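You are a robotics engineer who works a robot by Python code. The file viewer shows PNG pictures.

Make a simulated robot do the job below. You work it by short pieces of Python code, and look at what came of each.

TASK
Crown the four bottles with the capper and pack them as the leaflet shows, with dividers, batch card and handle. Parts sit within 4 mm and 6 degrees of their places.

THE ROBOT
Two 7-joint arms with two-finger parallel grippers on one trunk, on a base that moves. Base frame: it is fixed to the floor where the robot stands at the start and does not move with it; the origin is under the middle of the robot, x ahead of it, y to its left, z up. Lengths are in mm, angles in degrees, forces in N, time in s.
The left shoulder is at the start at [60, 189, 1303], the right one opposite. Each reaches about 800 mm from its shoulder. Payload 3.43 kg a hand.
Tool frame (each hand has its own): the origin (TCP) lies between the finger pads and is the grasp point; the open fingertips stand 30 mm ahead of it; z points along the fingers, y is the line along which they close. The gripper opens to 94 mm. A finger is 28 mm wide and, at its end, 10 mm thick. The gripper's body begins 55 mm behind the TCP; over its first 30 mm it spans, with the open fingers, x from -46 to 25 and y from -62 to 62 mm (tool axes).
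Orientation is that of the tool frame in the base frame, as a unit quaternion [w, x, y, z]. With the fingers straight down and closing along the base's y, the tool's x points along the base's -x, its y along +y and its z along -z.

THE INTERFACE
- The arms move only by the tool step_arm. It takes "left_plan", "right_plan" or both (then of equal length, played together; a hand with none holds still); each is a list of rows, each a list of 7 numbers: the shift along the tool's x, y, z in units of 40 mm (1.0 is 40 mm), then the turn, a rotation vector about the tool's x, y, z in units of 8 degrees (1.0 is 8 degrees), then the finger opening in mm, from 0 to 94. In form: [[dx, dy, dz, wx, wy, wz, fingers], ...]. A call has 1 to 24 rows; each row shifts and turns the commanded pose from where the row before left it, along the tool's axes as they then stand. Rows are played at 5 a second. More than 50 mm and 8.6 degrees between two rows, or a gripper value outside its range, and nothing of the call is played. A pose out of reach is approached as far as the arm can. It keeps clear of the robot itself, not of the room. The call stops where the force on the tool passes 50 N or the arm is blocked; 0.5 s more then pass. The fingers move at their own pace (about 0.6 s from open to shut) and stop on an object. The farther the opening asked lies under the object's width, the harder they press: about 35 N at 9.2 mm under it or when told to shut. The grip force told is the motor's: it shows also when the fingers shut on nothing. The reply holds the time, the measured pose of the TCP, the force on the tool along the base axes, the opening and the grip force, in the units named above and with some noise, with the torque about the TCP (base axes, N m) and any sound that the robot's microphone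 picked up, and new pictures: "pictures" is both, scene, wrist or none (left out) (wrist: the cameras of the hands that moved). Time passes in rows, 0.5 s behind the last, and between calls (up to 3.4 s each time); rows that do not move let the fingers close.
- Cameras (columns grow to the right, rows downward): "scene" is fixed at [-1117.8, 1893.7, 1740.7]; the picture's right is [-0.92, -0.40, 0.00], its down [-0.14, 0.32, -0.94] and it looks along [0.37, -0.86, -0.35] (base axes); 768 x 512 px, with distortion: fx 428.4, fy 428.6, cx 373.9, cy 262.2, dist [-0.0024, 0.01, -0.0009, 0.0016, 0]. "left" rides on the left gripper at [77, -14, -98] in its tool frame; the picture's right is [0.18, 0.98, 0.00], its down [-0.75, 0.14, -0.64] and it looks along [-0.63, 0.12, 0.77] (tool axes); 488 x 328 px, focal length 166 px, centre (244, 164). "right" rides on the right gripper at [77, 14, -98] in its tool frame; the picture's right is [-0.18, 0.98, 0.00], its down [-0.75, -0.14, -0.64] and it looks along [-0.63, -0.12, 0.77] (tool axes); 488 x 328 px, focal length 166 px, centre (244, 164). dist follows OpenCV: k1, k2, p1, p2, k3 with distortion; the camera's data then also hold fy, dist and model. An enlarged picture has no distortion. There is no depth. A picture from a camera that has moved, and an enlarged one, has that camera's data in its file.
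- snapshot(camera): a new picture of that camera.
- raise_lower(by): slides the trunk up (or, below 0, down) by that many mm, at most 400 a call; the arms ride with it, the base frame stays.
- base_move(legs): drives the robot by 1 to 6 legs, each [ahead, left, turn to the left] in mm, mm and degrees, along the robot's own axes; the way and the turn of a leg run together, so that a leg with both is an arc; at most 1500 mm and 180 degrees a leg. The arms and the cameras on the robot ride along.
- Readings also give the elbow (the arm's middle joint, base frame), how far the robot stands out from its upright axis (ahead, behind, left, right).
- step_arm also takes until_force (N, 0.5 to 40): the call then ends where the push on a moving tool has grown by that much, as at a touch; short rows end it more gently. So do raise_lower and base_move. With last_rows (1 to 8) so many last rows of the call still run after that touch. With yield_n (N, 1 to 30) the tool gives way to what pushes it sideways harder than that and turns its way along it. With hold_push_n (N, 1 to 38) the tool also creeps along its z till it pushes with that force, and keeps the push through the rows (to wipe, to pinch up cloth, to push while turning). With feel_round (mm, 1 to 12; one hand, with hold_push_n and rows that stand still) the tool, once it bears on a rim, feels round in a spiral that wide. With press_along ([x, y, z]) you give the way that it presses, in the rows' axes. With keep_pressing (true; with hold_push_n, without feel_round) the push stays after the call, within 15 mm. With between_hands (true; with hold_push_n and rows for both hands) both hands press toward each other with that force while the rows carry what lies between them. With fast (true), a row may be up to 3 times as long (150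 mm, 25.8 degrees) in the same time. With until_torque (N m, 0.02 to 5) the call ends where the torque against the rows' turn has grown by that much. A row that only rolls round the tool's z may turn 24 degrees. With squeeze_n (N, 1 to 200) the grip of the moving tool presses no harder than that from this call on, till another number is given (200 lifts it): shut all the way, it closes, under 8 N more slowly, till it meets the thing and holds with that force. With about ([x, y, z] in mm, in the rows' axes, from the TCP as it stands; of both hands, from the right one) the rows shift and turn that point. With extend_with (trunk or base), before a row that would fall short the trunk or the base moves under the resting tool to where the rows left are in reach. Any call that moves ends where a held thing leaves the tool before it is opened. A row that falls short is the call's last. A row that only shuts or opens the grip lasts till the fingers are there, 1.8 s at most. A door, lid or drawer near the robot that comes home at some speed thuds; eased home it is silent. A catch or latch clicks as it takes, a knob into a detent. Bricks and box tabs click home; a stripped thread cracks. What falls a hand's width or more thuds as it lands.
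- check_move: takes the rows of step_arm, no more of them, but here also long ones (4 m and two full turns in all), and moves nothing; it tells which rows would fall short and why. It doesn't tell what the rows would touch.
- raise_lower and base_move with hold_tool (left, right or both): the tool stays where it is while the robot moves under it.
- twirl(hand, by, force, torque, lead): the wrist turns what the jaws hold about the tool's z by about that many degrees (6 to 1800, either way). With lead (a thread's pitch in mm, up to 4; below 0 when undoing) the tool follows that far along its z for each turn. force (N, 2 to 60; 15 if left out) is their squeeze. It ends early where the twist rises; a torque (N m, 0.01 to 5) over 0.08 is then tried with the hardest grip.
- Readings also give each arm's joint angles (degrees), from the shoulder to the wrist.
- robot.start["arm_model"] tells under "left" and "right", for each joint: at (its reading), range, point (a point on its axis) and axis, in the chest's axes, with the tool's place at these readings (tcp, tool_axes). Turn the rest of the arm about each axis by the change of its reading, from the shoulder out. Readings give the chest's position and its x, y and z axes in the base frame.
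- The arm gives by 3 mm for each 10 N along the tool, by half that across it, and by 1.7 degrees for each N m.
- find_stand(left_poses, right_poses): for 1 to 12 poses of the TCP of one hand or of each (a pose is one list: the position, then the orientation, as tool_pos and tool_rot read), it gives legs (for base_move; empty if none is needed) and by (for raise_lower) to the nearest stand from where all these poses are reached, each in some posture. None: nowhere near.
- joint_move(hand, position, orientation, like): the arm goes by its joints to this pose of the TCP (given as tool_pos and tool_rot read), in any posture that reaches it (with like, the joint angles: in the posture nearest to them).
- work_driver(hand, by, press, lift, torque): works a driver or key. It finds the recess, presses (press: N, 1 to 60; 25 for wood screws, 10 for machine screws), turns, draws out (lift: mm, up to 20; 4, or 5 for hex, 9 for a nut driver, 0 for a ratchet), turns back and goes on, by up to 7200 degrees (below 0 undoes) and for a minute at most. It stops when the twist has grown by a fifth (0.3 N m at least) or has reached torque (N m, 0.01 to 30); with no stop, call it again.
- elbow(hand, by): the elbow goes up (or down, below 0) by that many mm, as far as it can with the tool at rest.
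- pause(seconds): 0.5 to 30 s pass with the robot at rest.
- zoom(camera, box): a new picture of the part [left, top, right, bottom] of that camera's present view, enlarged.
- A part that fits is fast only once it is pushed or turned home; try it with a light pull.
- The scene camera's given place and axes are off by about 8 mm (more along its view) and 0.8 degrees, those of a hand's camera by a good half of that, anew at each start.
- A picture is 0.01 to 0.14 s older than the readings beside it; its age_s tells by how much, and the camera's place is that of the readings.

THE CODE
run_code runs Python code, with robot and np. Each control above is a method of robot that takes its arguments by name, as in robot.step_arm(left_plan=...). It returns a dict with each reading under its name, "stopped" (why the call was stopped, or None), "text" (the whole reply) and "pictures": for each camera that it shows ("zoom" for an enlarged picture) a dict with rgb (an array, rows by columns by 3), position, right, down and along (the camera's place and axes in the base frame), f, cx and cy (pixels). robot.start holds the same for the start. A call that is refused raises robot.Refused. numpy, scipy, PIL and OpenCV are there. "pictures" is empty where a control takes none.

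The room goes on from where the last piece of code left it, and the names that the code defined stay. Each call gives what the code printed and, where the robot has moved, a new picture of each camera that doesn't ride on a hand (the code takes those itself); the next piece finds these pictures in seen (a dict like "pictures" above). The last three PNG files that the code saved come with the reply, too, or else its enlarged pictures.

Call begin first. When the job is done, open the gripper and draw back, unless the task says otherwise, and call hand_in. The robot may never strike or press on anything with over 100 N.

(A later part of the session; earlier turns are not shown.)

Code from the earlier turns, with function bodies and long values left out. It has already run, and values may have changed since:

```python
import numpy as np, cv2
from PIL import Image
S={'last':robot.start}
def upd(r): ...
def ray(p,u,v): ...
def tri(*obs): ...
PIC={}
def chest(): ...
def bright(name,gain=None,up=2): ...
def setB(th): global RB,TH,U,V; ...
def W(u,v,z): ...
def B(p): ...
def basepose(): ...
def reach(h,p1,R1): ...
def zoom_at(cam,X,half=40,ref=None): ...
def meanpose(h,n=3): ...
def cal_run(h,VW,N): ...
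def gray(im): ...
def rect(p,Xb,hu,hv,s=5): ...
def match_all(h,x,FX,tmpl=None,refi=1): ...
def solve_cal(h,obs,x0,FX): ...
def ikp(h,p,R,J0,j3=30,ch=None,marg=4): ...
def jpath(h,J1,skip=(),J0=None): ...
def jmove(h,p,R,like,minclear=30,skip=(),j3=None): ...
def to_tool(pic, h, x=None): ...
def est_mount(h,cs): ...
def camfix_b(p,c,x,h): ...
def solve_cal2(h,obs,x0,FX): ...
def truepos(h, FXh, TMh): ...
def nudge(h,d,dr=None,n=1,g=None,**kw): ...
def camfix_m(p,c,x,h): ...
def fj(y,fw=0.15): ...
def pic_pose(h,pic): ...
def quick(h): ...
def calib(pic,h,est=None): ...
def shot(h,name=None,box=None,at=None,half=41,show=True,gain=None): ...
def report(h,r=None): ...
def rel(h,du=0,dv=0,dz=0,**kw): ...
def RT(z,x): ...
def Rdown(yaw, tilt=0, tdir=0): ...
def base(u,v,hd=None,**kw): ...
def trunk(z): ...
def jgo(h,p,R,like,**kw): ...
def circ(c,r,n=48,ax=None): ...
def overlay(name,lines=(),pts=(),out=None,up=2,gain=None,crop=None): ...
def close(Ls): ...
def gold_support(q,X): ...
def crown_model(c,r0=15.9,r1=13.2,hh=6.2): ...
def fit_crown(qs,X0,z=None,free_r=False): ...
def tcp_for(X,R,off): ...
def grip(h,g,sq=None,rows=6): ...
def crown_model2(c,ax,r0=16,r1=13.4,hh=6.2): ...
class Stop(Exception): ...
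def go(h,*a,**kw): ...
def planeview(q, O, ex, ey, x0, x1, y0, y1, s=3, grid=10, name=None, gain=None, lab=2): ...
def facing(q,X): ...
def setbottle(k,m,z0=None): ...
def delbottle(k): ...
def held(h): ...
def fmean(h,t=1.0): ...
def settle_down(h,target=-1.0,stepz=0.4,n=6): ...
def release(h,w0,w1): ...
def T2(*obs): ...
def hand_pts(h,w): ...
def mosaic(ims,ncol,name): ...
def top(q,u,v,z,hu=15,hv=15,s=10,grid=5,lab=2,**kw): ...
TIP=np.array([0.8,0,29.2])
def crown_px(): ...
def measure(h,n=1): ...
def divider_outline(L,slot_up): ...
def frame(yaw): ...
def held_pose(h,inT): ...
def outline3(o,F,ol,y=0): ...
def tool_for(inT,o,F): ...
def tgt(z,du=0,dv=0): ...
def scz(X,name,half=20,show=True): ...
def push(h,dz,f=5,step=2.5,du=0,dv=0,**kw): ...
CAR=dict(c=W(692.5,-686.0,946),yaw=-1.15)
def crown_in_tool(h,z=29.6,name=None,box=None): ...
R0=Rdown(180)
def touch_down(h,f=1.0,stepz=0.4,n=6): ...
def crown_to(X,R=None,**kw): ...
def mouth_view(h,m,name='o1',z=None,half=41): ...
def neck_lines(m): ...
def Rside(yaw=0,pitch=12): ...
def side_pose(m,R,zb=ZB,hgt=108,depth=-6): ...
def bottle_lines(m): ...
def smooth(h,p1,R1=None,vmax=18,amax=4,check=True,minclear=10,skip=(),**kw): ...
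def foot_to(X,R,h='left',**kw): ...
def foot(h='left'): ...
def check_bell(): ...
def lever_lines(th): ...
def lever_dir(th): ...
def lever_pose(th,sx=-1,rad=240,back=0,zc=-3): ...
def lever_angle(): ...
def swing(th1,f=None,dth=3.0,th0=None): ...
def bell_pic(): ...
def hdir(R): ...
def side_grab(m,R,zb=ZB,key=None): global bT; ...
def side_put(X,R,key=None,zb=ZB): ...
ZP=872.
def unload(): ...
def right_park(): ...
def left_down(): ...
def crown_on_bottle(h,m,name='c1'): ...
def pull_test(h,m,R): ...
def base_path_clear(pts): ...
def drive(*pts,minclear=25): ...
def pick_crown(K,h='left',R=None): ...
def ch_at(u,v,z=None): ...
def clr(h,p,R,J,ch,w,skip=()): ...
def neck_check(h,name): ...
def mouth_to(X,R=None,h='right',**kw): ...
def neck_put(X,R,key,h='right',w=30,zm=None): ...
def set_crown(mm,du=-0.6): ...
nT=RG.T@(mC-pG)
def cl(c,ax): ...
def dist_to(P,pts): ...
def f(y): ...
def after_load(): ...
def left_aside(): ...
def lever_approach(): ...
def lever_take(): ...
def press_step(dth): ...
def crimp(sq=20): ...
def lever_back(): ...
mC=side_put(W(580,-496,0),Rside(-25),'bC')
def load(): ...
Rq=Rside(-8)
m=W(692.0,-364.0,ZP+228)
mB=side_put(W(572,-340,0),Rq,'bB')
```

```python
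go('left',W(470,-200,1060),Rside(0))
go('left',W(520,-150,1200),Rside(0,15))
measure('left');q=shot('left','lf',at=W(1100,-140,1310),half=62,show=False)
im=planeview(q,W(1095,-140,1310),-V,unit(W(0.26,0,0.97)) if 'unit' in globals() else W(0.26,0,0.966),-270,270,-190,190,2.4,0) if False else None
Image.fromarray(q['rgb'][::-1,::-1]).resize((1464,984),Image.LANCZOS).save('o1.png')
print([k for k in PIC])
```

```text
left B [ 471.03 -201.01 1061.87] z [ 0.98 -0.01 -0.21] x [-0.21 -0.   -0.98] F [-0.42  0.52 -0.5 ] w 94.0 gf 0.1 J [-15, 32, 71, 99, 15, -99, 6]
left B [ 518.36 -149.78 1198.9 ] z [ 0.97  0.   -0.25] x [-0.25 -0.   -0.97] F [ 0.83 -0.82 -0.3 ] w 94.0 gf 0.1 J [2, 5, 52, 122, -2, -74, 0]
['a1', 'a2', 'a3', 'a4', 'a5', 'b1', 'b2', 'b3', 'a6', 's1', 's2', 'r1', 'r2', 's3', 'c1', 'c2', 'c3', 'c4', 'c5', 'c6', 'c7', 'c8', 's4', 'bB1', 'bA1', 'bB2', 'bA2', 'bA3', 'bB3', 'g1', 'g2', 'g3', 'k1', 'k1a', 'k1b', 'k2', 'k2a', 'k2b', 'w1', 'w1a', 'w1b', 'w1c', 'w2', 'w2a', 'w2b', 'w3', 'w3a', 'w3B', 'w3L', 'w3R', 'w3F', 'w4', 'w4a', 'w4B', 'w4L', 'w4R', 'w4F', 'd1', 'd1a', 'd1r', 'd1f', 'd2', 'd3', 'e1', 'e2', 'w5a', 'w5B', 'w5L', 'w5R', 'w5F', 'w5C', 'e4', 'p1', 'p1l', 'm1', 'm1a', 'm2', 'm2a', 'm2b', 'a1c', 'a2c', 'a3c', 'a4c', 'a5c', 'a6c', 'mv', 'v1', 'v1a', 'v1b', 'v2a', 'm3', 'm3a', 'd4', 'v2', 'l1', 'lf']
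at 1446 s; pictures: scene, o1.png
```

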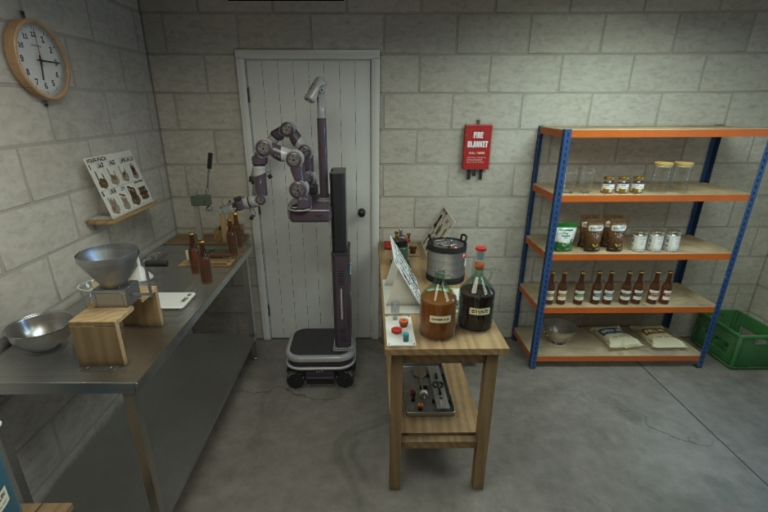

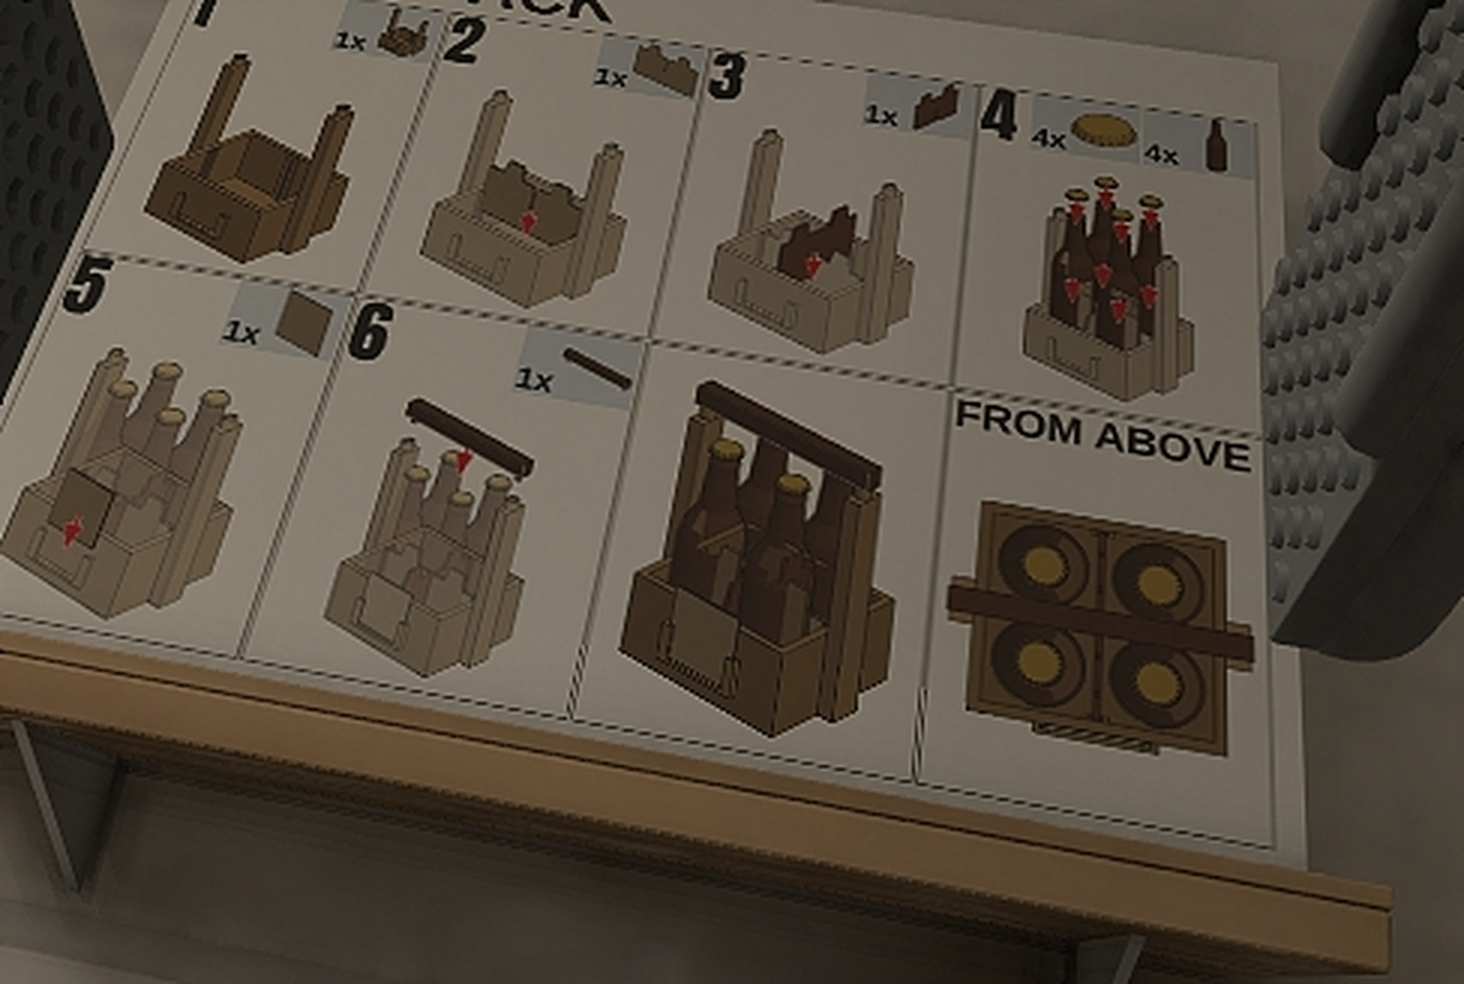

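```python
q0=PIC['lf']
# zoom on the FROM ABOVE panel
o,d=ray(q0,488-1095/3,328-625/3);X=o+d*600
q=shot('left','lf2',at=X,half=14,show=False)
im=q['rgb'][::-1,::-1].astype(np.float32);im=np.clip(im/np.percentile(im,99)*250,0,255).astype(np.uint8)
Image.fromarray(im).resize((1464,984),Image.LANCZOS).save('o1.png')
o,d=ray(q0,488-760/3,328-560/3);X=o+d*600
q=shot('left','lf3',at=X,half=18,show=False)
im=q['rgb'][::-1,::-1].astype(np.float32);im=np.clip(im/np.percentile(im,99)*250,0,255).astype(np.uint8)
Image.fromarray(im).resize((1464,984),Image.LANCZOS).save('o2.png')
```

```text
at 1446 s; pictures: o1.png, o2.png
```

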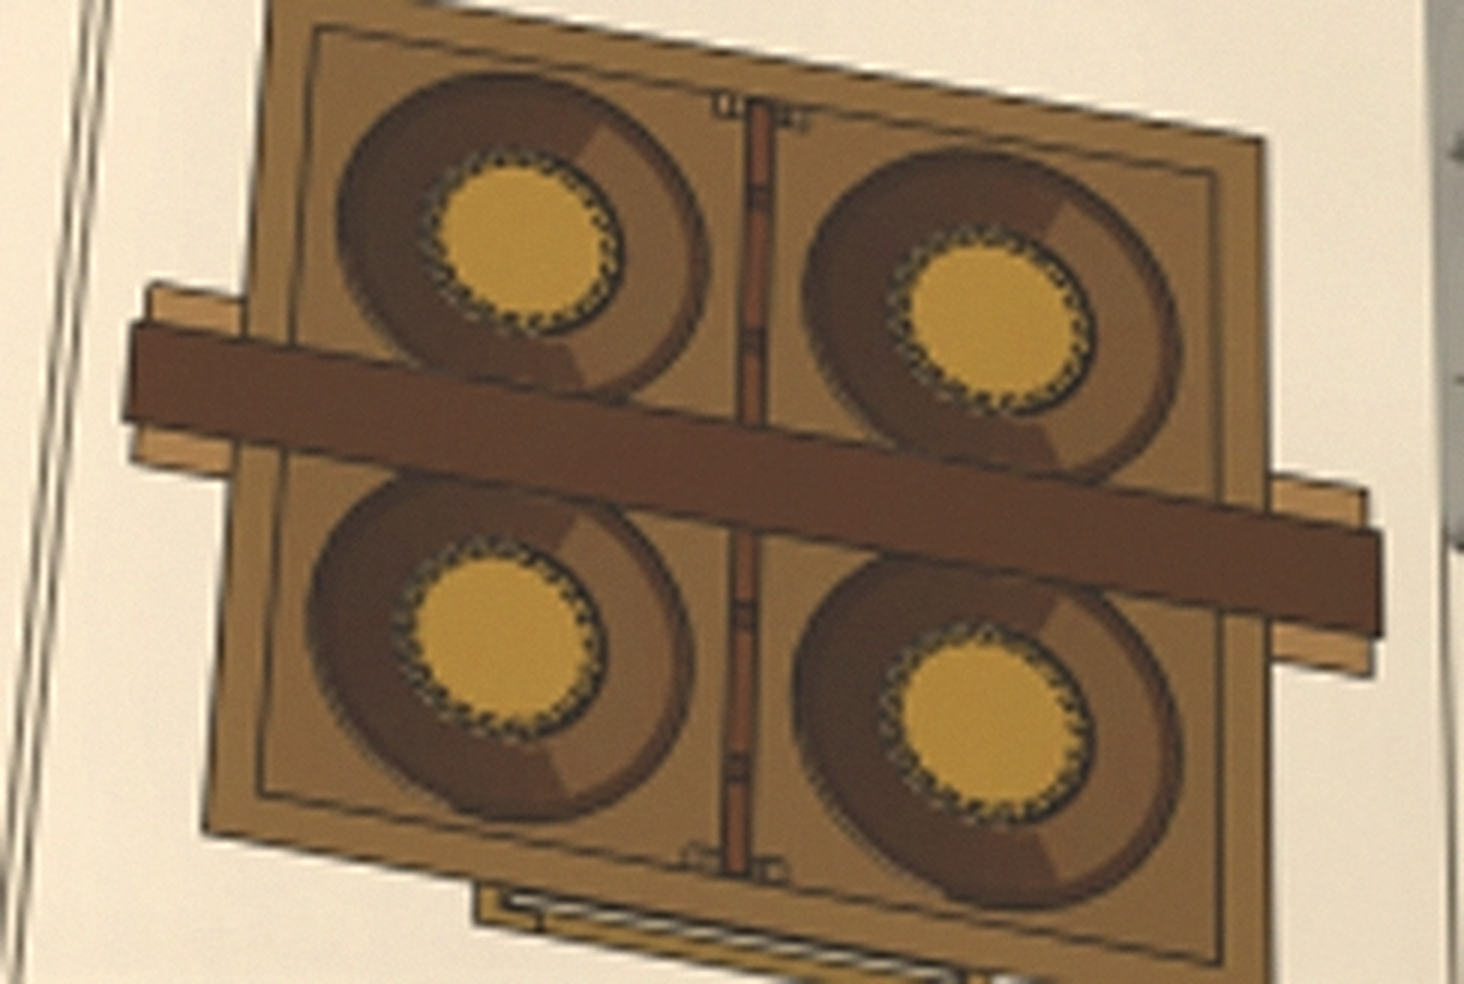

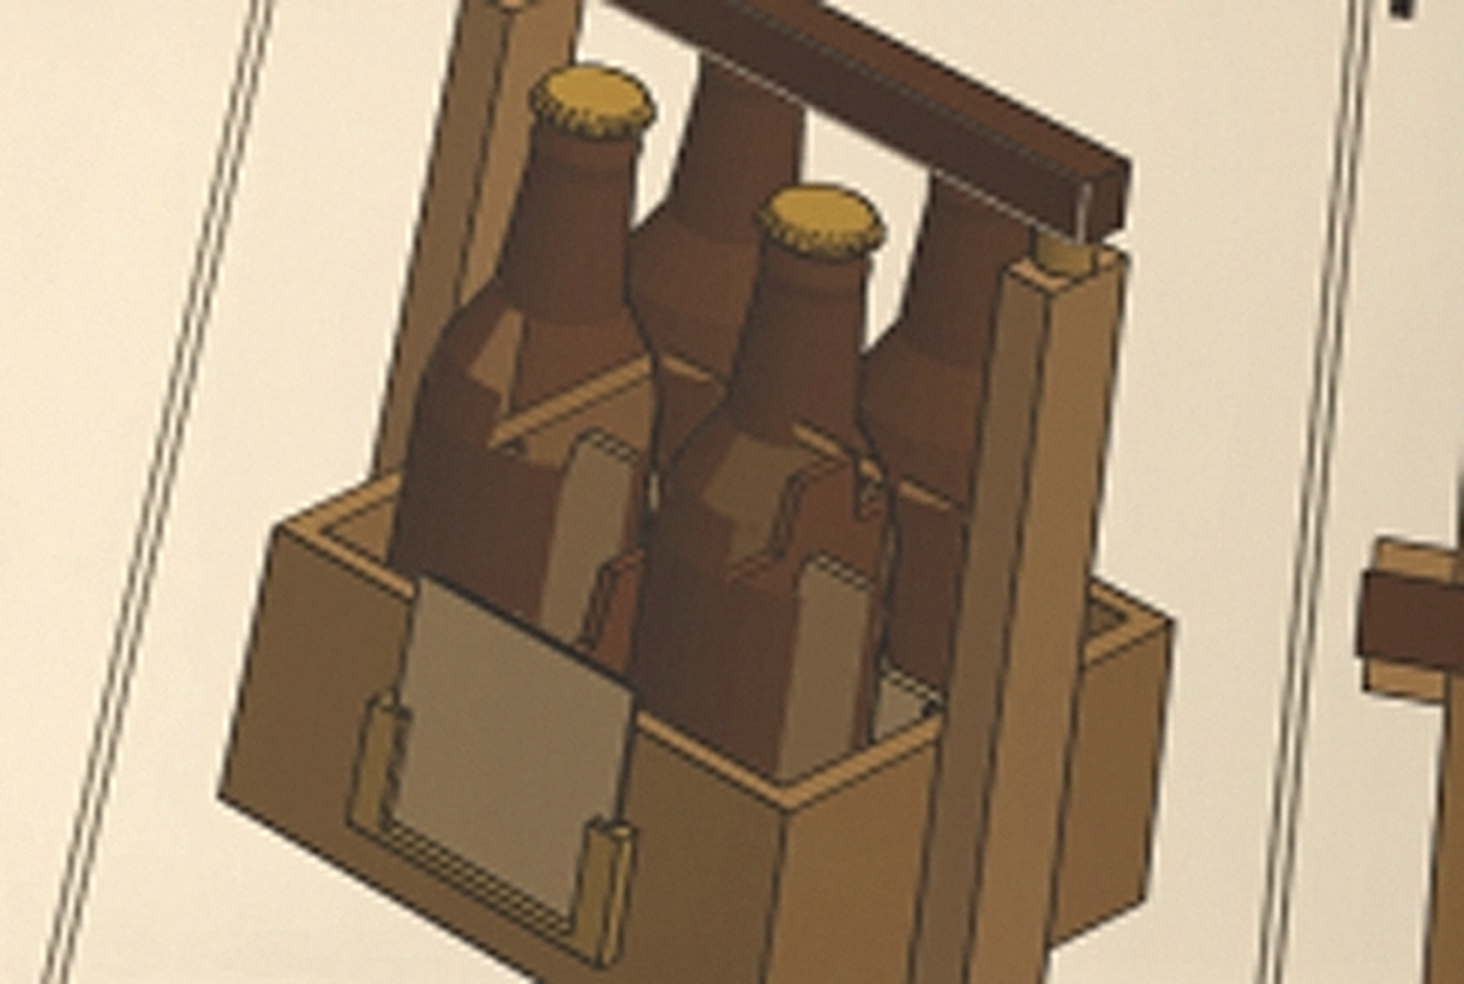

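```python
src=np.float32([(317,26),(1215,174),(1219,964),(260,792)]);dst=np.float32([(67.5,74.5),(67.5,-74.5),(-67.5,-74.5),(-67.5,74.5)])
Hm=cv2.getPerspectiveTransform(src,dst)
pts=np.float32([[(523,243),(993,318),(503,638),(988,724),(135,322),(126,420),(1381,533),(1382,637),(150,284),(1372,676),(497,893),(476,920),(760,100),(736,872)]])
print(cv2.perspectiveTransform(pts,Hm)[0].round(1))
go('left',W(480,-170,1120),Rside(0))
jgo('left',W(420,-130,1200),Rdown(180,5,0),[0,10,25,110,0,35,0])
```

```text
[[  34.1   38.2]
 [  34.9  -38.5]
 [ -34.9   37.9]
 [ -35.1  -38.7]
 [   8.4  100.5]
 [  -9.   100.6]
 [   8.7 -100.5]
 [  -9.  -100.3]
 [  15.6   98.6]
 [ -15.8  -98.7]
 [ -76.9   36.7]
 [ -81.9   39.7]
 [  67.3    0.4]
 [ -66.6   -0.1]]
left B [ 479.67 -168.9  1120.18] z [ 0.98  0.   -0.21] x [-0.21  0.   -0.98] F [-0.3  -0.41  0.1 ] w 94.0 gf 0.1 J [-4, 18, 67, 112, 5, -95, 1]
plan [  6.  -1.  25. 118.   1.  34.  -7.] 0.0 0.0 ((109.3, 'bBn', np.int64(0)), array([ 420., -171., 1104.]), array([ 512., -130., 1200.]))
left at [ 420.51 -130.82 1199.  ] err [ 0.8  -0.54 -1.  ] J [5.3, -0.7, 23.2, 119.2, 0.7, 33.1, -5.9] None
left B [ 419.37 -130.86 1199.62] z [ 0.09  0.   -1.  ] x [-1.   -0.   -0.09] F [0.22 0.23 0.7 ] w 94.0 gf 0.1 J [5, -1, 23, 119, 1, 33, -6]
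at 1450 s; pictures: scene
```

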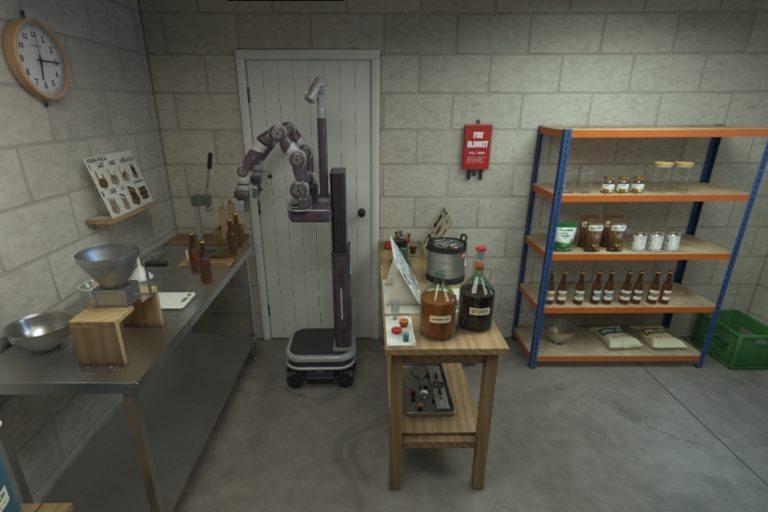

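```python
print(CAR)
c0=chest();bp=basepose()[0]
for bu,bv in ((235,-340),(250,-400)):
  for cz in (1304,1380):
    ch=ch_at(bu,bv,cz)
    for p in ((727,-724,1212),(727,-724,1105),(658,-648,1105),(574,-340,1100),(578,-494,1212)):
        J,e,ea=ikp('right',W(*p),R0,[-10,30,10,90,0,30,0],j3=10,ch=ch)
        print(bu,bv,cz,p,np.round(J),e,ea,clr('right',W(*p),R0,J,ch,50,skip=('bCn','bC','bB','bBn')))
```

```text
{'c': array([ 915.21, -335.46,  946.  ]), 'yaw': -1.15}
235 -340 1304 (727, -724, 1212) [ 24.  43. -12.  96.  -0.  51. -24.] 10.7 2.8 (25.0, 'wallR', np.int64(36))
235 -340 1304 (727, -724, 1105) [ 24.  45.  10.  81.  -0.  44. -24.] 0.0 0.0 (13.2, 'post2', np.int64(11))
235 -340 1304 (658, -648, 1105) [ 18.  33.  10. 108.  -0.  29. -18.] 0.0 0.0 (10.8, 'post1', np.int64(27))
235 -340 1304 (574, -340, 1100) [-34.  29.  10. 119.  -0.  22.  34.] 0.0 0.0 (34.9, 'lever2', np.int64(81))
235 -340 1304 (578, -494, 1212) [ -7.   5.  10. 126.  -0.  39.   7.] 0.0 0.0 (43.6, 'lever2', np.int64(82))
235 -340 1380 (727, -724, 1212) [ 24.  41.  10.  81.  -0.  48. -24.] 0.0 0.0 (18.0, 'wallR', np.int64(82))
235 -340 1380 (727, -724, 1105) [ 24.  55.  10.  80.  -0.  36. -24.] 0.0 0.0 (13.2, 'post2', np.int64(11))
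235 -340 1380 (658, -648, 1105) [ 18.  45.  10. 106.  -0.  19. -18.] 0.0 0.0 (10.8, 'post1', np.int64(27))
235 -340 1380 (574, -340, 1100) [-34.  43.  10. 117.  -0.  10.  34.] 0.0 0.0 (28.8, 'lever2', np.int64(81))
235 -340 1380 (578, -494, 1212) [ -7.  18.  10. 131.  -0.  22.   7.] 0.0 0.0 (43.6, 'lever2', np.int64(82))
250 -400 1304 (727, -724, 1212) [ 18.  38. -12. 102.  -0.  51. -18.] 2.7 0.7 (19.2, 'wallR', np.int64(82))
250 -400 1304 (727, -724, 1105) [ 18.  40.  10.  93.  -0.  38. -18.] 0.0 0.0 (13.2, 'post2', np.int64(11))
250 -400 1304 (658, -648, 1105) [  9.  30.  10. 115.  -0.  25.  -9.] 0.0 0.0 (10.8, 'post1', np.int64(27))
250 -400 1304 (574, -340, 1100) [-43.  32.  10. 113.  -0.  25.  43.] 0.0 0.0 (33.2, 'lever2', np.int64(81))
250 -400 1304 (578, -494, 1212) [-20.   5.  10. 126.  -0.  39.  20.] 0.0 0.0 (43.6, 'lever2', np.int64(82))
250 -400 1380 (727, -724, 1212) [ 18.  36.  10.  92.  -0.  42. -18.] 0.0 0.0 (18.0, 'wallR', np.int64(82))
250 -400 1380 (727, -724, 1105) [ 18.  50.  10.  91.  -0.  29. -18.] 0.0 0.0 (13.2, 'post2', np.int64(11))
250 -400 1380 (658, -648, 1105) [  9.  43.  10. 114.  -0.  14.  -9.] 0.0 0.0 (10.8, 'post1', np.int64(27))
250 -400 1380 (574, -340, 1100) [-43.  44.  10. 111.  -0.  15.  44.] 0.0 0.0 (28.3, 'lever2', np.int64(81))
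250 -400 1380 (578, -494, 1212) [-20.  18.  10. 131.  -0.  22.  20.] 0.0 0.0 (43.6, 'lever2', np.int64(82))
at 1450 s; pictures: none, as the robot has not moved
```

```python
trunk(1360)
go('right',W(400,-575,1240),Rdown(180,4,0));go('left',W(370,-110,1240),Rdown(180,4,0))
drive((240,-370))
for h in ('left','right'): quick(h);report(h)
def cX(du,dv,z): F=frame(CAR['yaw']);return np.r_[CAR['c'][:2],z]+F[:,0]*du+F[:,1]*dv
def car_lines():
    L=[np.array([cX(a*74.5,b*82,946) for a,b in ((1,1),(1,-1),(-1,-1),(-1,1),(1,1))]),np.array([cX(a*67.5,b*74.5,946) for a,b in ((1,1),(1,-1),(-1,-1),(-1,1),(1,1))])]
    L+=[np.array([cX(a*2,b*74,942) for a,b in ((1,1),(1,-1),(-1,-1),(-1,1),(1,1))]),np.array([cX(a*67,b*2,942) for a,b in ((1,1),(1,-1),(-1,-1),(-1,1),(1,1))])]
    return L
def car_view(name='k1',half=62,out='o1',z=946):
    measure('right');q=shot('right',name,at=cX(0,0,946),half=half,show=False);b=B(CAR['c'])
    im=top(q,692,-686,z,95,110,5,10,lab=2)
    for i,L in enumerate(car_lines()):
        o=q['position'];P=o+(L-o)*((z-o[2])/(L[:,2:]-o[2]));P=P@RB
        px=np.c_[(-P[:,1]-(686-110))*5,(692+95-P[:,0])*5]-0.5
        cv2.polylines(im,[np.round(px*16).astype(np.int32)],False,(255,0,255),1,cv2.LINE_AA,4)
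    Image.fromarray(im).save(out+'.png');return q
go('right',W(660,-660,1200),R0,g=94)
go('right',W(755,-686,1180),R0,g=94)
car_view('k1',half=85)
```

```text
chest 1359.6 None
right B [ 399.07 -576.06 1239.64] z [ 0.07  0.   -1.  ] x [-1.    0.   -0.07] F [-0.36  1.37 -0.1 ] w 69.9 gf 0.0 J [9, -2, 27, 121, 2, 30, -10]
left B [ 367.44 -109.55 1241.22] z [ 0.07 -0.   -1.  ] x [-1.    0.   -0.07] F [-0.91  0.42  0.4 ] w 94.0 gf 0.1 J [11, -6, 27, 128, 2, 28, -13]
base path (np.float64(126.1), 'right', 'bCn', np.int64(20))
base [ 237.17 -371.99    0.  ] 24.7 None
left B [ 553.99 -135.   1240.19] z [ 0.06  0.   -1.  ] x [-1.   -0.   -0.06] F [ 0.71  0.11 -0.4 ] w 94.0 gf 0.0 J [11, -6, 27, 128, 2, 28, -12]
right B [ 586.37 -600.38 1238.67] z [ 0.07  0.   -1.  ] x [-1.   -0.   -0.07] F [-0.66 -0.47  0.3 ] w 69.9 gf 0.2 J [9, -2, 27, 121, 1, 30, -10]
right B [ 657.43 -658.54 1199.36] z [-0. -0. -1.] x [-1. -0.  0.] F [0.36 0.06 0.4 ] w 93.9 gf 0.0 J [16, 18, 25, 101, 0, 35, -16]
right B [ 757.93 -686.31 1177.4 ] z [-0.  0. -1.] x [-1. -0.  0.] F [ 0.31 -0.03  0.3 ] w 93.9 gf 0.1 J [16, 39, 18, 77, 0, 46, -16]
at 1458 s; pictures: scene, o1.png
```

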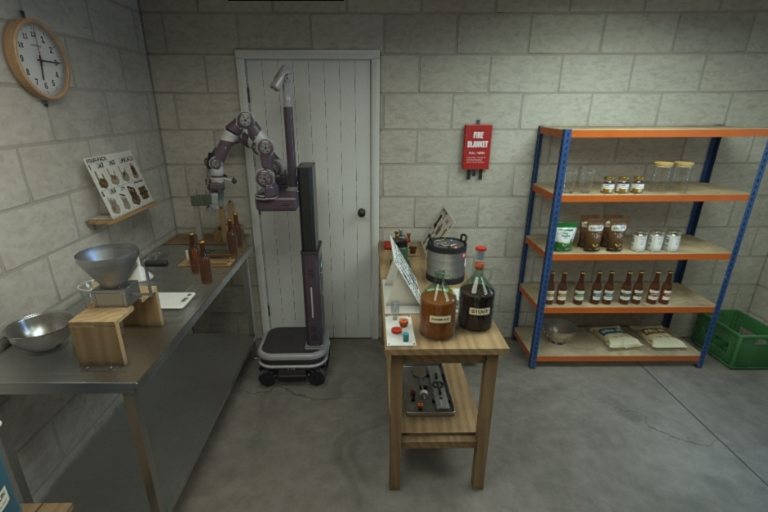

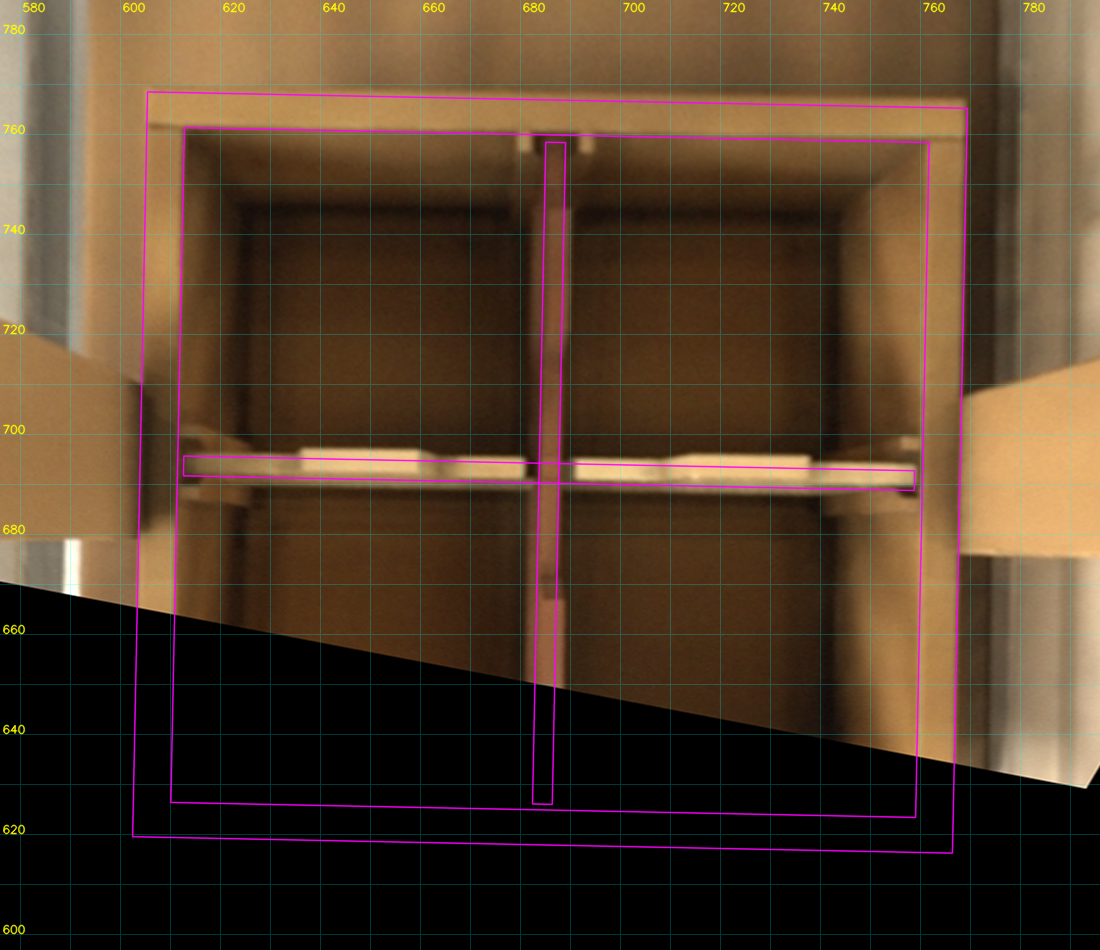

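```python
go('right',W(640,-640,1190),R0,g=54)
go('right',tcp_for(mC+[0,0,28],R0,TIP),R0,g=54)
c=crown_on_bottle('right',mC,'c1');print(B(c)-B(mC))
```

```text
right B [ 636.54 -640.3  1193.11] z [-0.  0. -1.] x [-1. -0.  0.] F [0.39 0.37 0.  ] w 54.1 gf 0.0 J [14, 14, 28, 106, 0, 32, -14]
right B [ 582.48 -492.02 1146.38] z [-0. -0. -1.] x [-1. -0.  0.] F [-0.06  0.58  0.1 ] w 54.1 gf 0.1 J [-13, 12, 36, 115, 0, 18, 14]
crown at [ 578.22 -494.36 1083.8 ] med res 0.06
[-0.18 -0.11  0.  ]
at 1462 s; pictures: scene, c1.png
```

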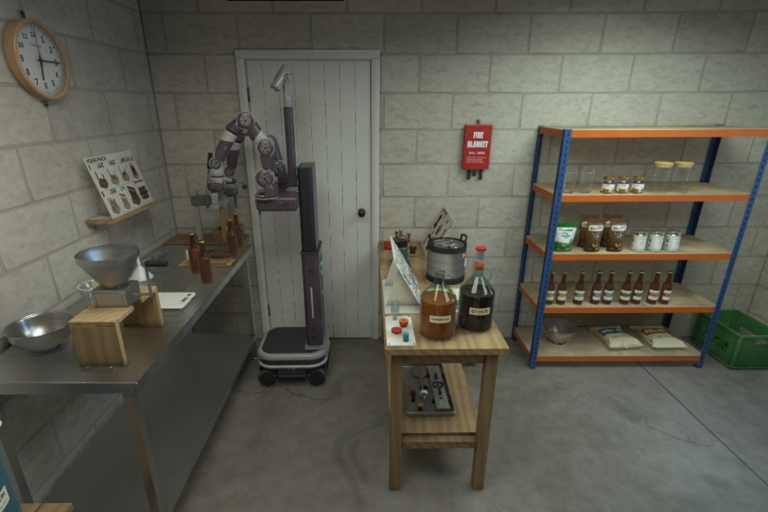

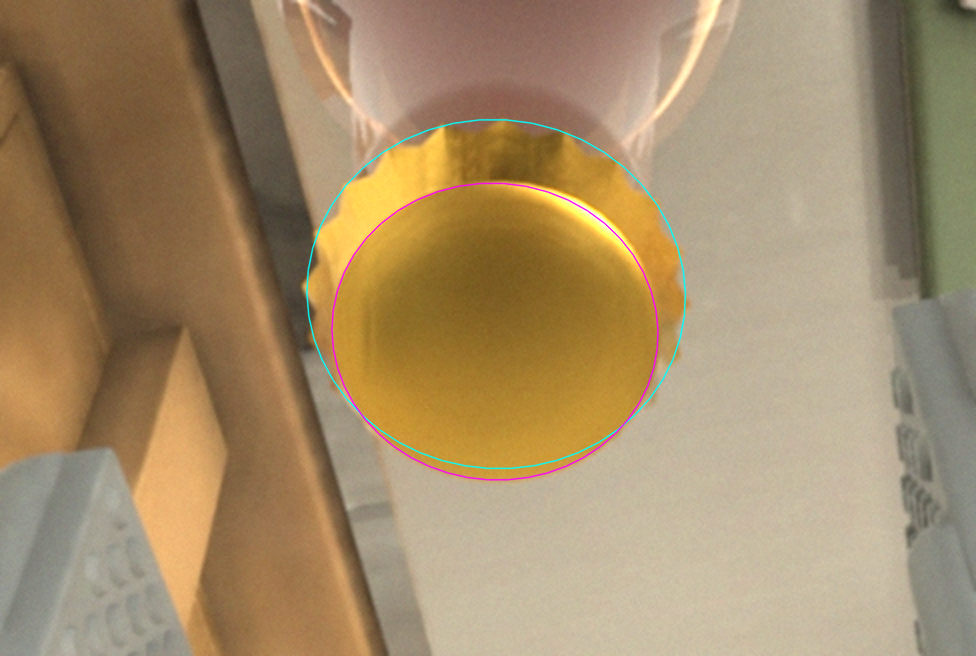

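```python
TOPG=np.array([0.8,0,6.])
def top_grab(m,key,h='right'):
    global nT
    delbottle(key)
    go(h,tcp_for(m+[0,0,35],R0,TOPG),R0,g=50,check=False)
    go(h,tcp_for(m,R0,TOPG),R0,step=10,check=False,until_force=3)
    go(h,tcp_for(m,R0,TOPG),R0,fine=1)
    grip(h,38,12,4);grip(h,0,12,7);r=grip(h,0,40,4)
    pG,RG=measure(h);nT=RG.T@(m-pG);nT[1]=0;print('nT',nT)
    rel(h,dz=5,n=3);f=fmean(h,1.5);print('PULL',f,S['last'][h+'_gripper_width'])
    assert f[2]<-4
def hang_check(name='d3',half=95,extra=()):
    p,R=measure('right');m=p+R@nT;shot('right',name,at=m+[0,0,-90],half=half,show=False)
    overlay(name,[close(circ(m+[0,0,-4.5],16))]+bottle_lines(m)[:3]+list(extra));return m
mC=c;top_grab(mC,'bC');hang_check()
```

```text
right B [ 579.02 -494.36 1129.3 ] z [ 0.  0. -1.] x [-1.  0.  0.] F [ 0.85 -0.06  0.  ] w 50.1 gf 0.0 J [-13, 14, 38, 114, 0, 14, 13]
right B [ 579.75 -493.95 1094.32] z [-0.  0. -1.] x [-1.  0.  0.] F [0.75 0.43 0.3 ] w 50.1 gf 0.1 J [-13, 20, 40, 111, 0, 9, 13]
right B [ 579.02 -494.36 1094.3 ] z [ 0.  0. -1.] x [-1.  0.  0.] F [0.2  0.68 0.4 ] w 50.1 gf 0.1 J [-13, 19, 41, 111, 0, 9, 12]
right w 37.7 gf 0.0 F [ 0.18 -0.23 -0.11] None
right w 33.3 gf 9.6 F [-0.05 -0.15 -0.01] None
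right w 32.8 gf 33.3 F [-0.34  0.13  0.08] None
nT [-0.4   0.    6.55]
right B [ 577.82 -494.97 1099.85] z [ 0. -0. -1.] x [-1.   -0.01 -0.  ] F [-0.05  0.13 -4.1 ] w 32.8 gf 33.5 J [-13, 19, 40, 112, 0, 9, 13]
PULL [-0.04 -0.13 -5.04] 32.8
at 1474 s; pictures: scene, d3.png
```

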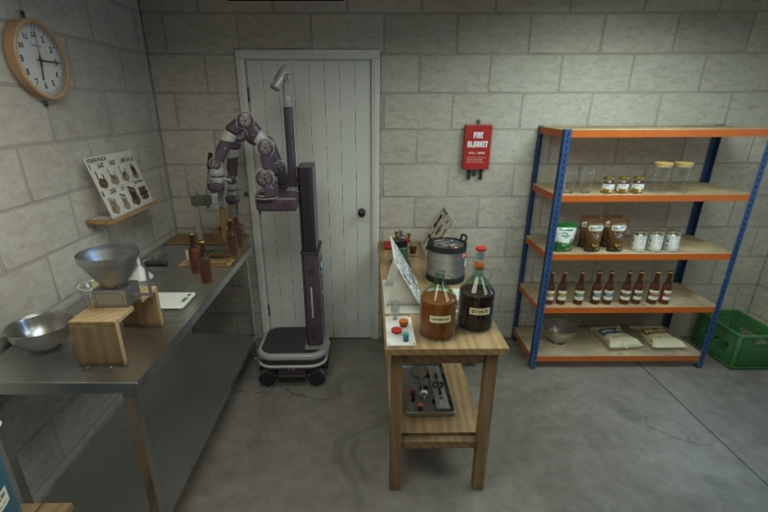

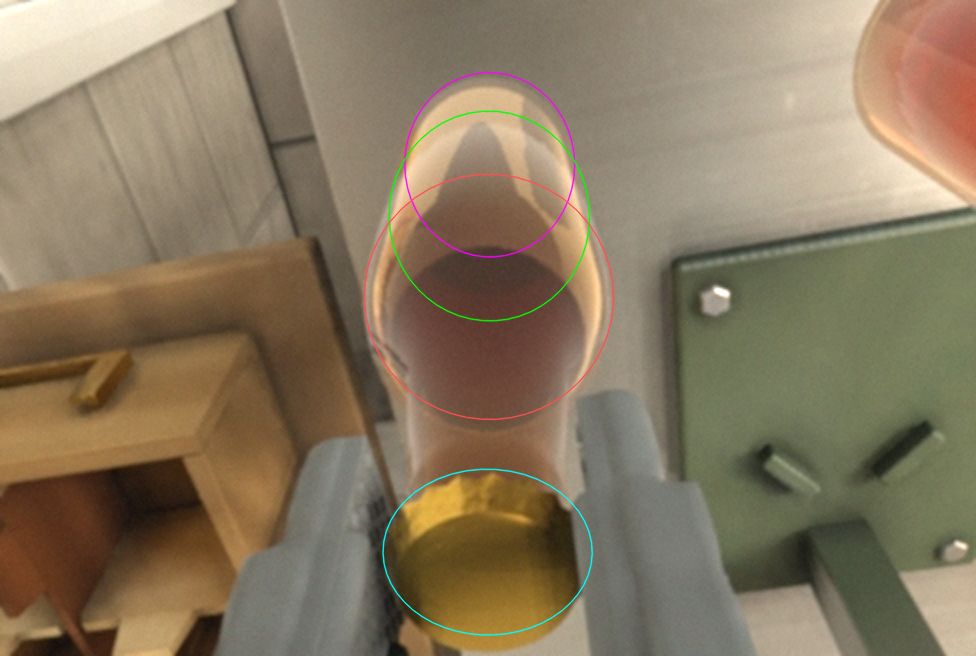

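```python
def cell(a,b,z): return cX(a*34.8+0.3,b*38.3,z)
def to_cell(a,b):
    mouth_to(W(590,-670,1206),R0)
    if a>0: mouth_to(cX(30,b*25,1206),R0,vmax=14)
    mouth_to(cell(a,b,1203),R0,vmax=10)
    go('right',tcp_for(cell(a,b,1197),R0,nT),R0,fine=1,step=5)
    upd(robot.pause(seconds=1.5))
    return hang_check(half=75,extra=car_lines())
mouth_to(W(572,-500,1206),R0)
m=to_cell(1,-1);print(B(m),B(cell(1,-1,1197)))
```

```text
right B [ 570.93 -500.72 1214.86] z [ 0.  0. -1.] x [-1.  0. -0.] F [ 0.33  0.95 -4.7 ] w 32.8 gf 33.1 J [-12, 1, 30, 121, 0, 28, 12]
right B [ 589.3  -672.32 1211.2 ] z [-0. -0. -1.] x [-1.  0.  0.] F [ 0.47 -0.66 -5.5 ] w 32.8 gf 33.2 J [21, 7, 28, 114, 0, 31, -21]
right B [ 722.09 -710.54 1211.04] z [ 0. -0. -1.] x [-1.   -0.01 -0.  ] F [-0.45  0.21 -5.6 ] w 32.8 gf 33.3 J [20, 30, 19, 84, 0, 46, -20]
right B [ 725.75 -722.46 1210.36] z [-0.  0. -1.] x [-1.  0.  0.] F [ 0.25 -0.66 -5.5 ] w 32.8 gf 33.1 J [21, 32, 18, 82, 0, 48, -21]
right B [ 726.42 -725.   1203.55] z [ 0.  0. -1.] x [-1.  0.  0.] F [-0.85  0.06 -3.8 ] w 32.8 gf 32.7 J [21, 32, 18, 82, 0, 46, -21]
[ 725.79 -725.95 1196.91] [ 726.82 -725.   1197.  ]
at 1489 s; pictures: scene, d3.png
```

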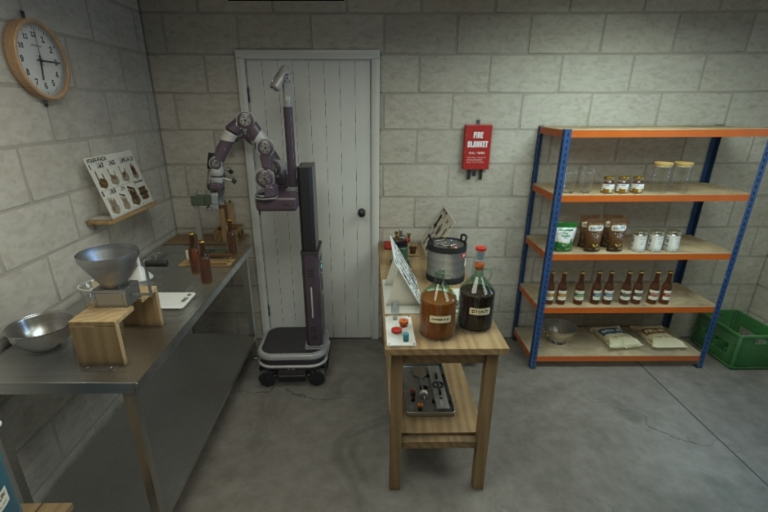

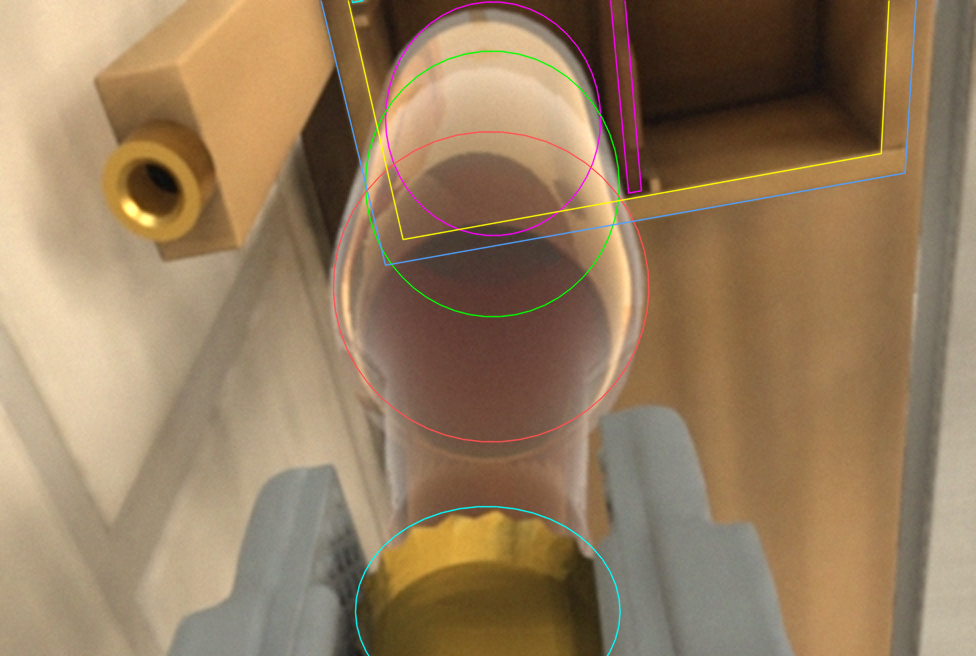

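```python
ZC=868+228.3
def lower_in(a,b):
    for z,st in ((1160,5),(1110,8)):
        r=go('right',tcp_for(cell(a,b,z),R0,nT),R0,step=st,until_force=2.5,check=False)
        if r['stopped']: print(fmean('right'));raise Stop('touch at entry')
    go('right',tcp_for(cell(a,b,ZC+6),R0,nT),R0,step=5,fine=1,check=False)
    print(fmean('right'));hang_check(half=75,extra=car_lines())
lower_in(1,-1)
```

```text
right B [ 726.77 -724.4  1165.99] z [ 0.  0. -1.] x [-1. -0. -0.] F [ 0.76 -0.02 -5.6 ] w 32.8 gf 33.2 J [21, 36, 20, 81, 0, 42, -22]
right B [ 725.39 -725.04 1116.5 ] z [-0.  0. -1.] x [-1. -0.  0.] F [ 0.22  0.23 -6.1 ] w 32.8 gf 33.0 J [22, 42, 23, 79, 0, 37, -22]
right B [ 726.42 -725.   1108.85] z [ 0.  0. -1.] x [-1.  0.  0.] F [ 0.16  0.59 -4.7 ] w 32.8 gf 32.7 J [21, 43, 23, 78, -1, 36, -21]
[-0.02  0.02 -5.41]
at 1498 s; pictures: scene, d3.png
```

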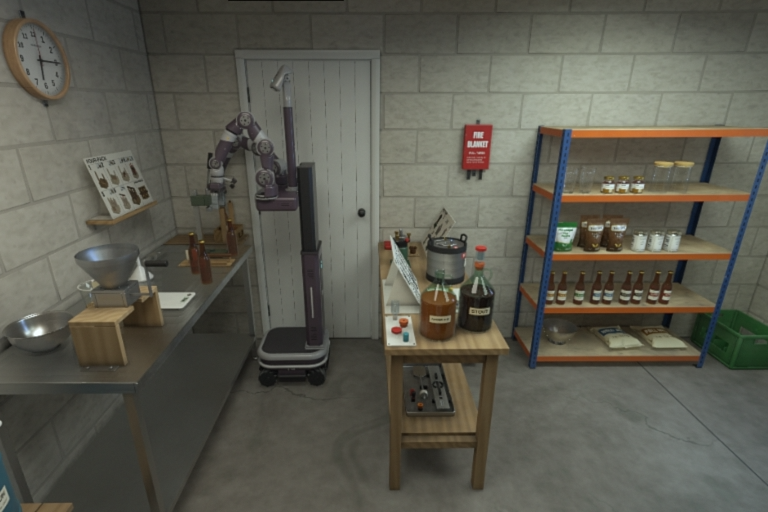

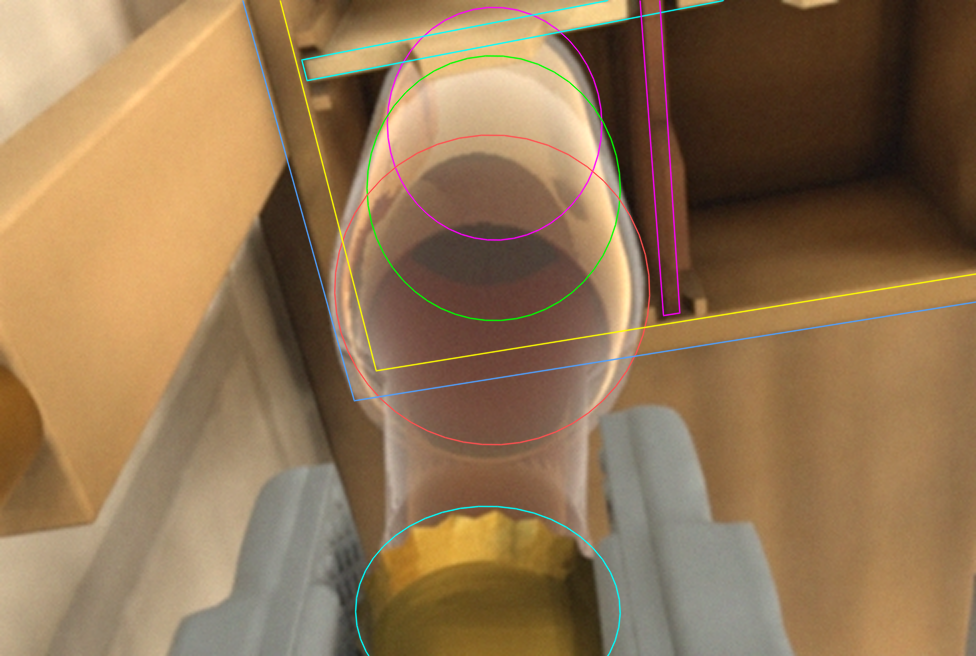

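```python
def put_in(a,b,key,dv=0,du=0):
    if dv or du: rel('right',du=du,dv=dv,n=2)
    push('right',-11,3,1.5);settle_down('right',-1.5,0.5)
    p,R=measure('right');m=p+R@nT;print('mouth',B(m))
    release('right',33,46)
    rel('right',dz=48,n=5,check=False)
    c=crown_on_bottle('right',cell(a,b,ZC),'c1');setbottle(key,c)
    F=frame(CAR['yaw']);print('in carrier frame',(F.T@(c-CAR['c']))[:2]);return c
mC=put_in(1,-1,'bC',dv=1.0)
```

```text
right B [ 726.48 -724.66 1108.01] z [-0. -0. -1.] x [-1. -0.  0.] F [ 0.29 -0.57 -5.4 ] w 32.8 gf 33.2 J [21, 43, 23, 78, -1, 36, -21]
moved [-0.39 -2.64 -4.39] now [ 726.09 -727.3  1103.62] F [ 0.06 -0.17 -5.33] T [ 0.03 -0.01 -0.01] | stopped in row 6 (right hand): the force on the tool changed []
bears [-0.28 -0.81  0.19]
mouth [ 725.94 -727.29 1097.15]
released w 45.5 [ 0.12  0.27 -0.5 ] None []
right B [ 725.2  -725.67 1149.7 ] z [-0.   -0.01 -1.  ] x [-1. -0.  0.] F [-0.27  0.12 -0.4 ] w 45.5 gf 0.0 J [21, 38, 21, 80, 0, 40, -21]
crown at [ 725.   -729.04 1091.8 ] med res 0.19
in carrier frame [ 33.36 -42.38]
at 1508 s; pictures: scene, c1.png
```

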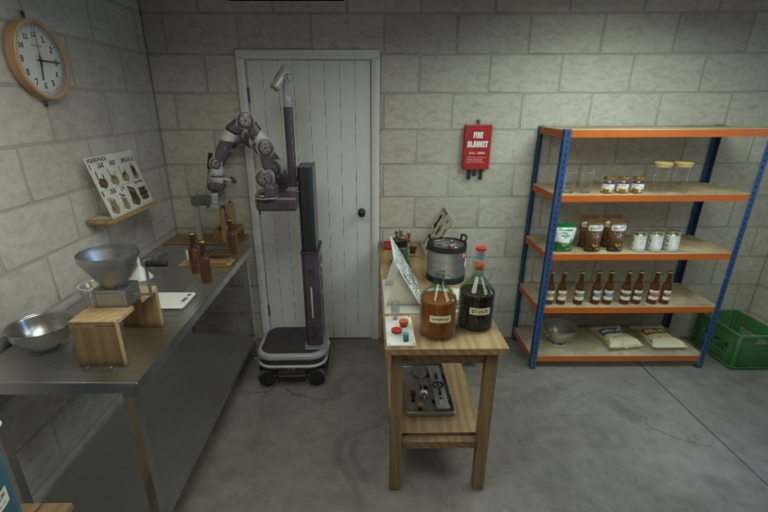

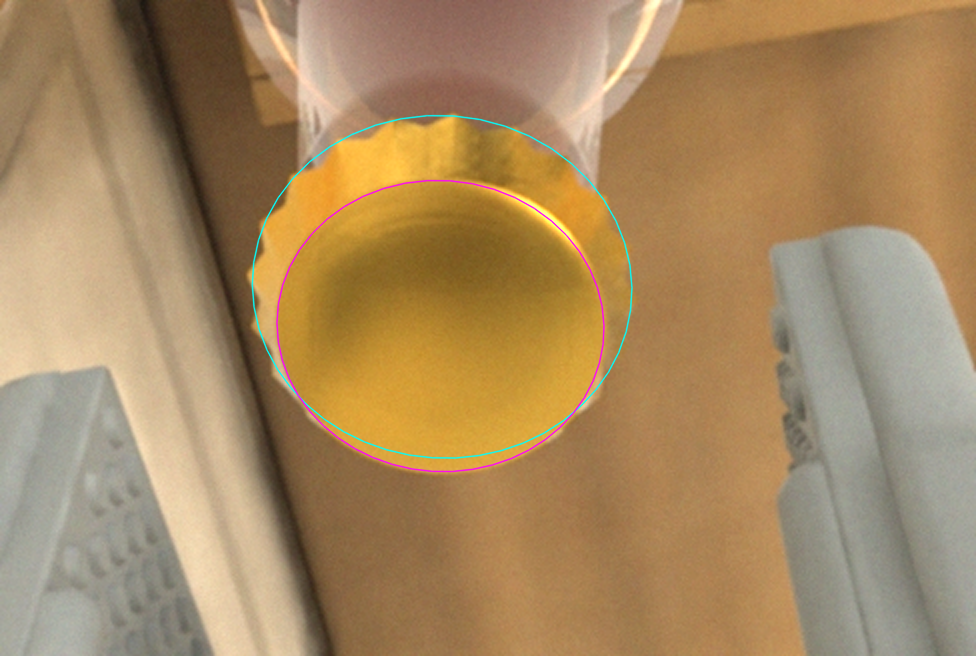

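```python
go('right',W(735,-700,1200),R0,g=94,check=False)
def survey(name='k2',z=1100):
    measure('right');q=shot('right',name,at=cX(0,0,1100),half=135,show=False)
    im=top(q,692,-686,z,70,115,5,10,lab=2);Image.fromarray(im).save('o1.png');return q
q=survey()
bright('k2')
```

```text
right B [ 734.12 -699.2  1203.25] z [ 0. -0. -1.] x [-1.    0.01 -0.  ] F [ 0.3   0.41 -0.6 ] w 94.1 gf 0.2 J [18, 33, 19, 81, 0, 47, -18]
at 1510 s; pictures: scene, o1.png, k2.png
```

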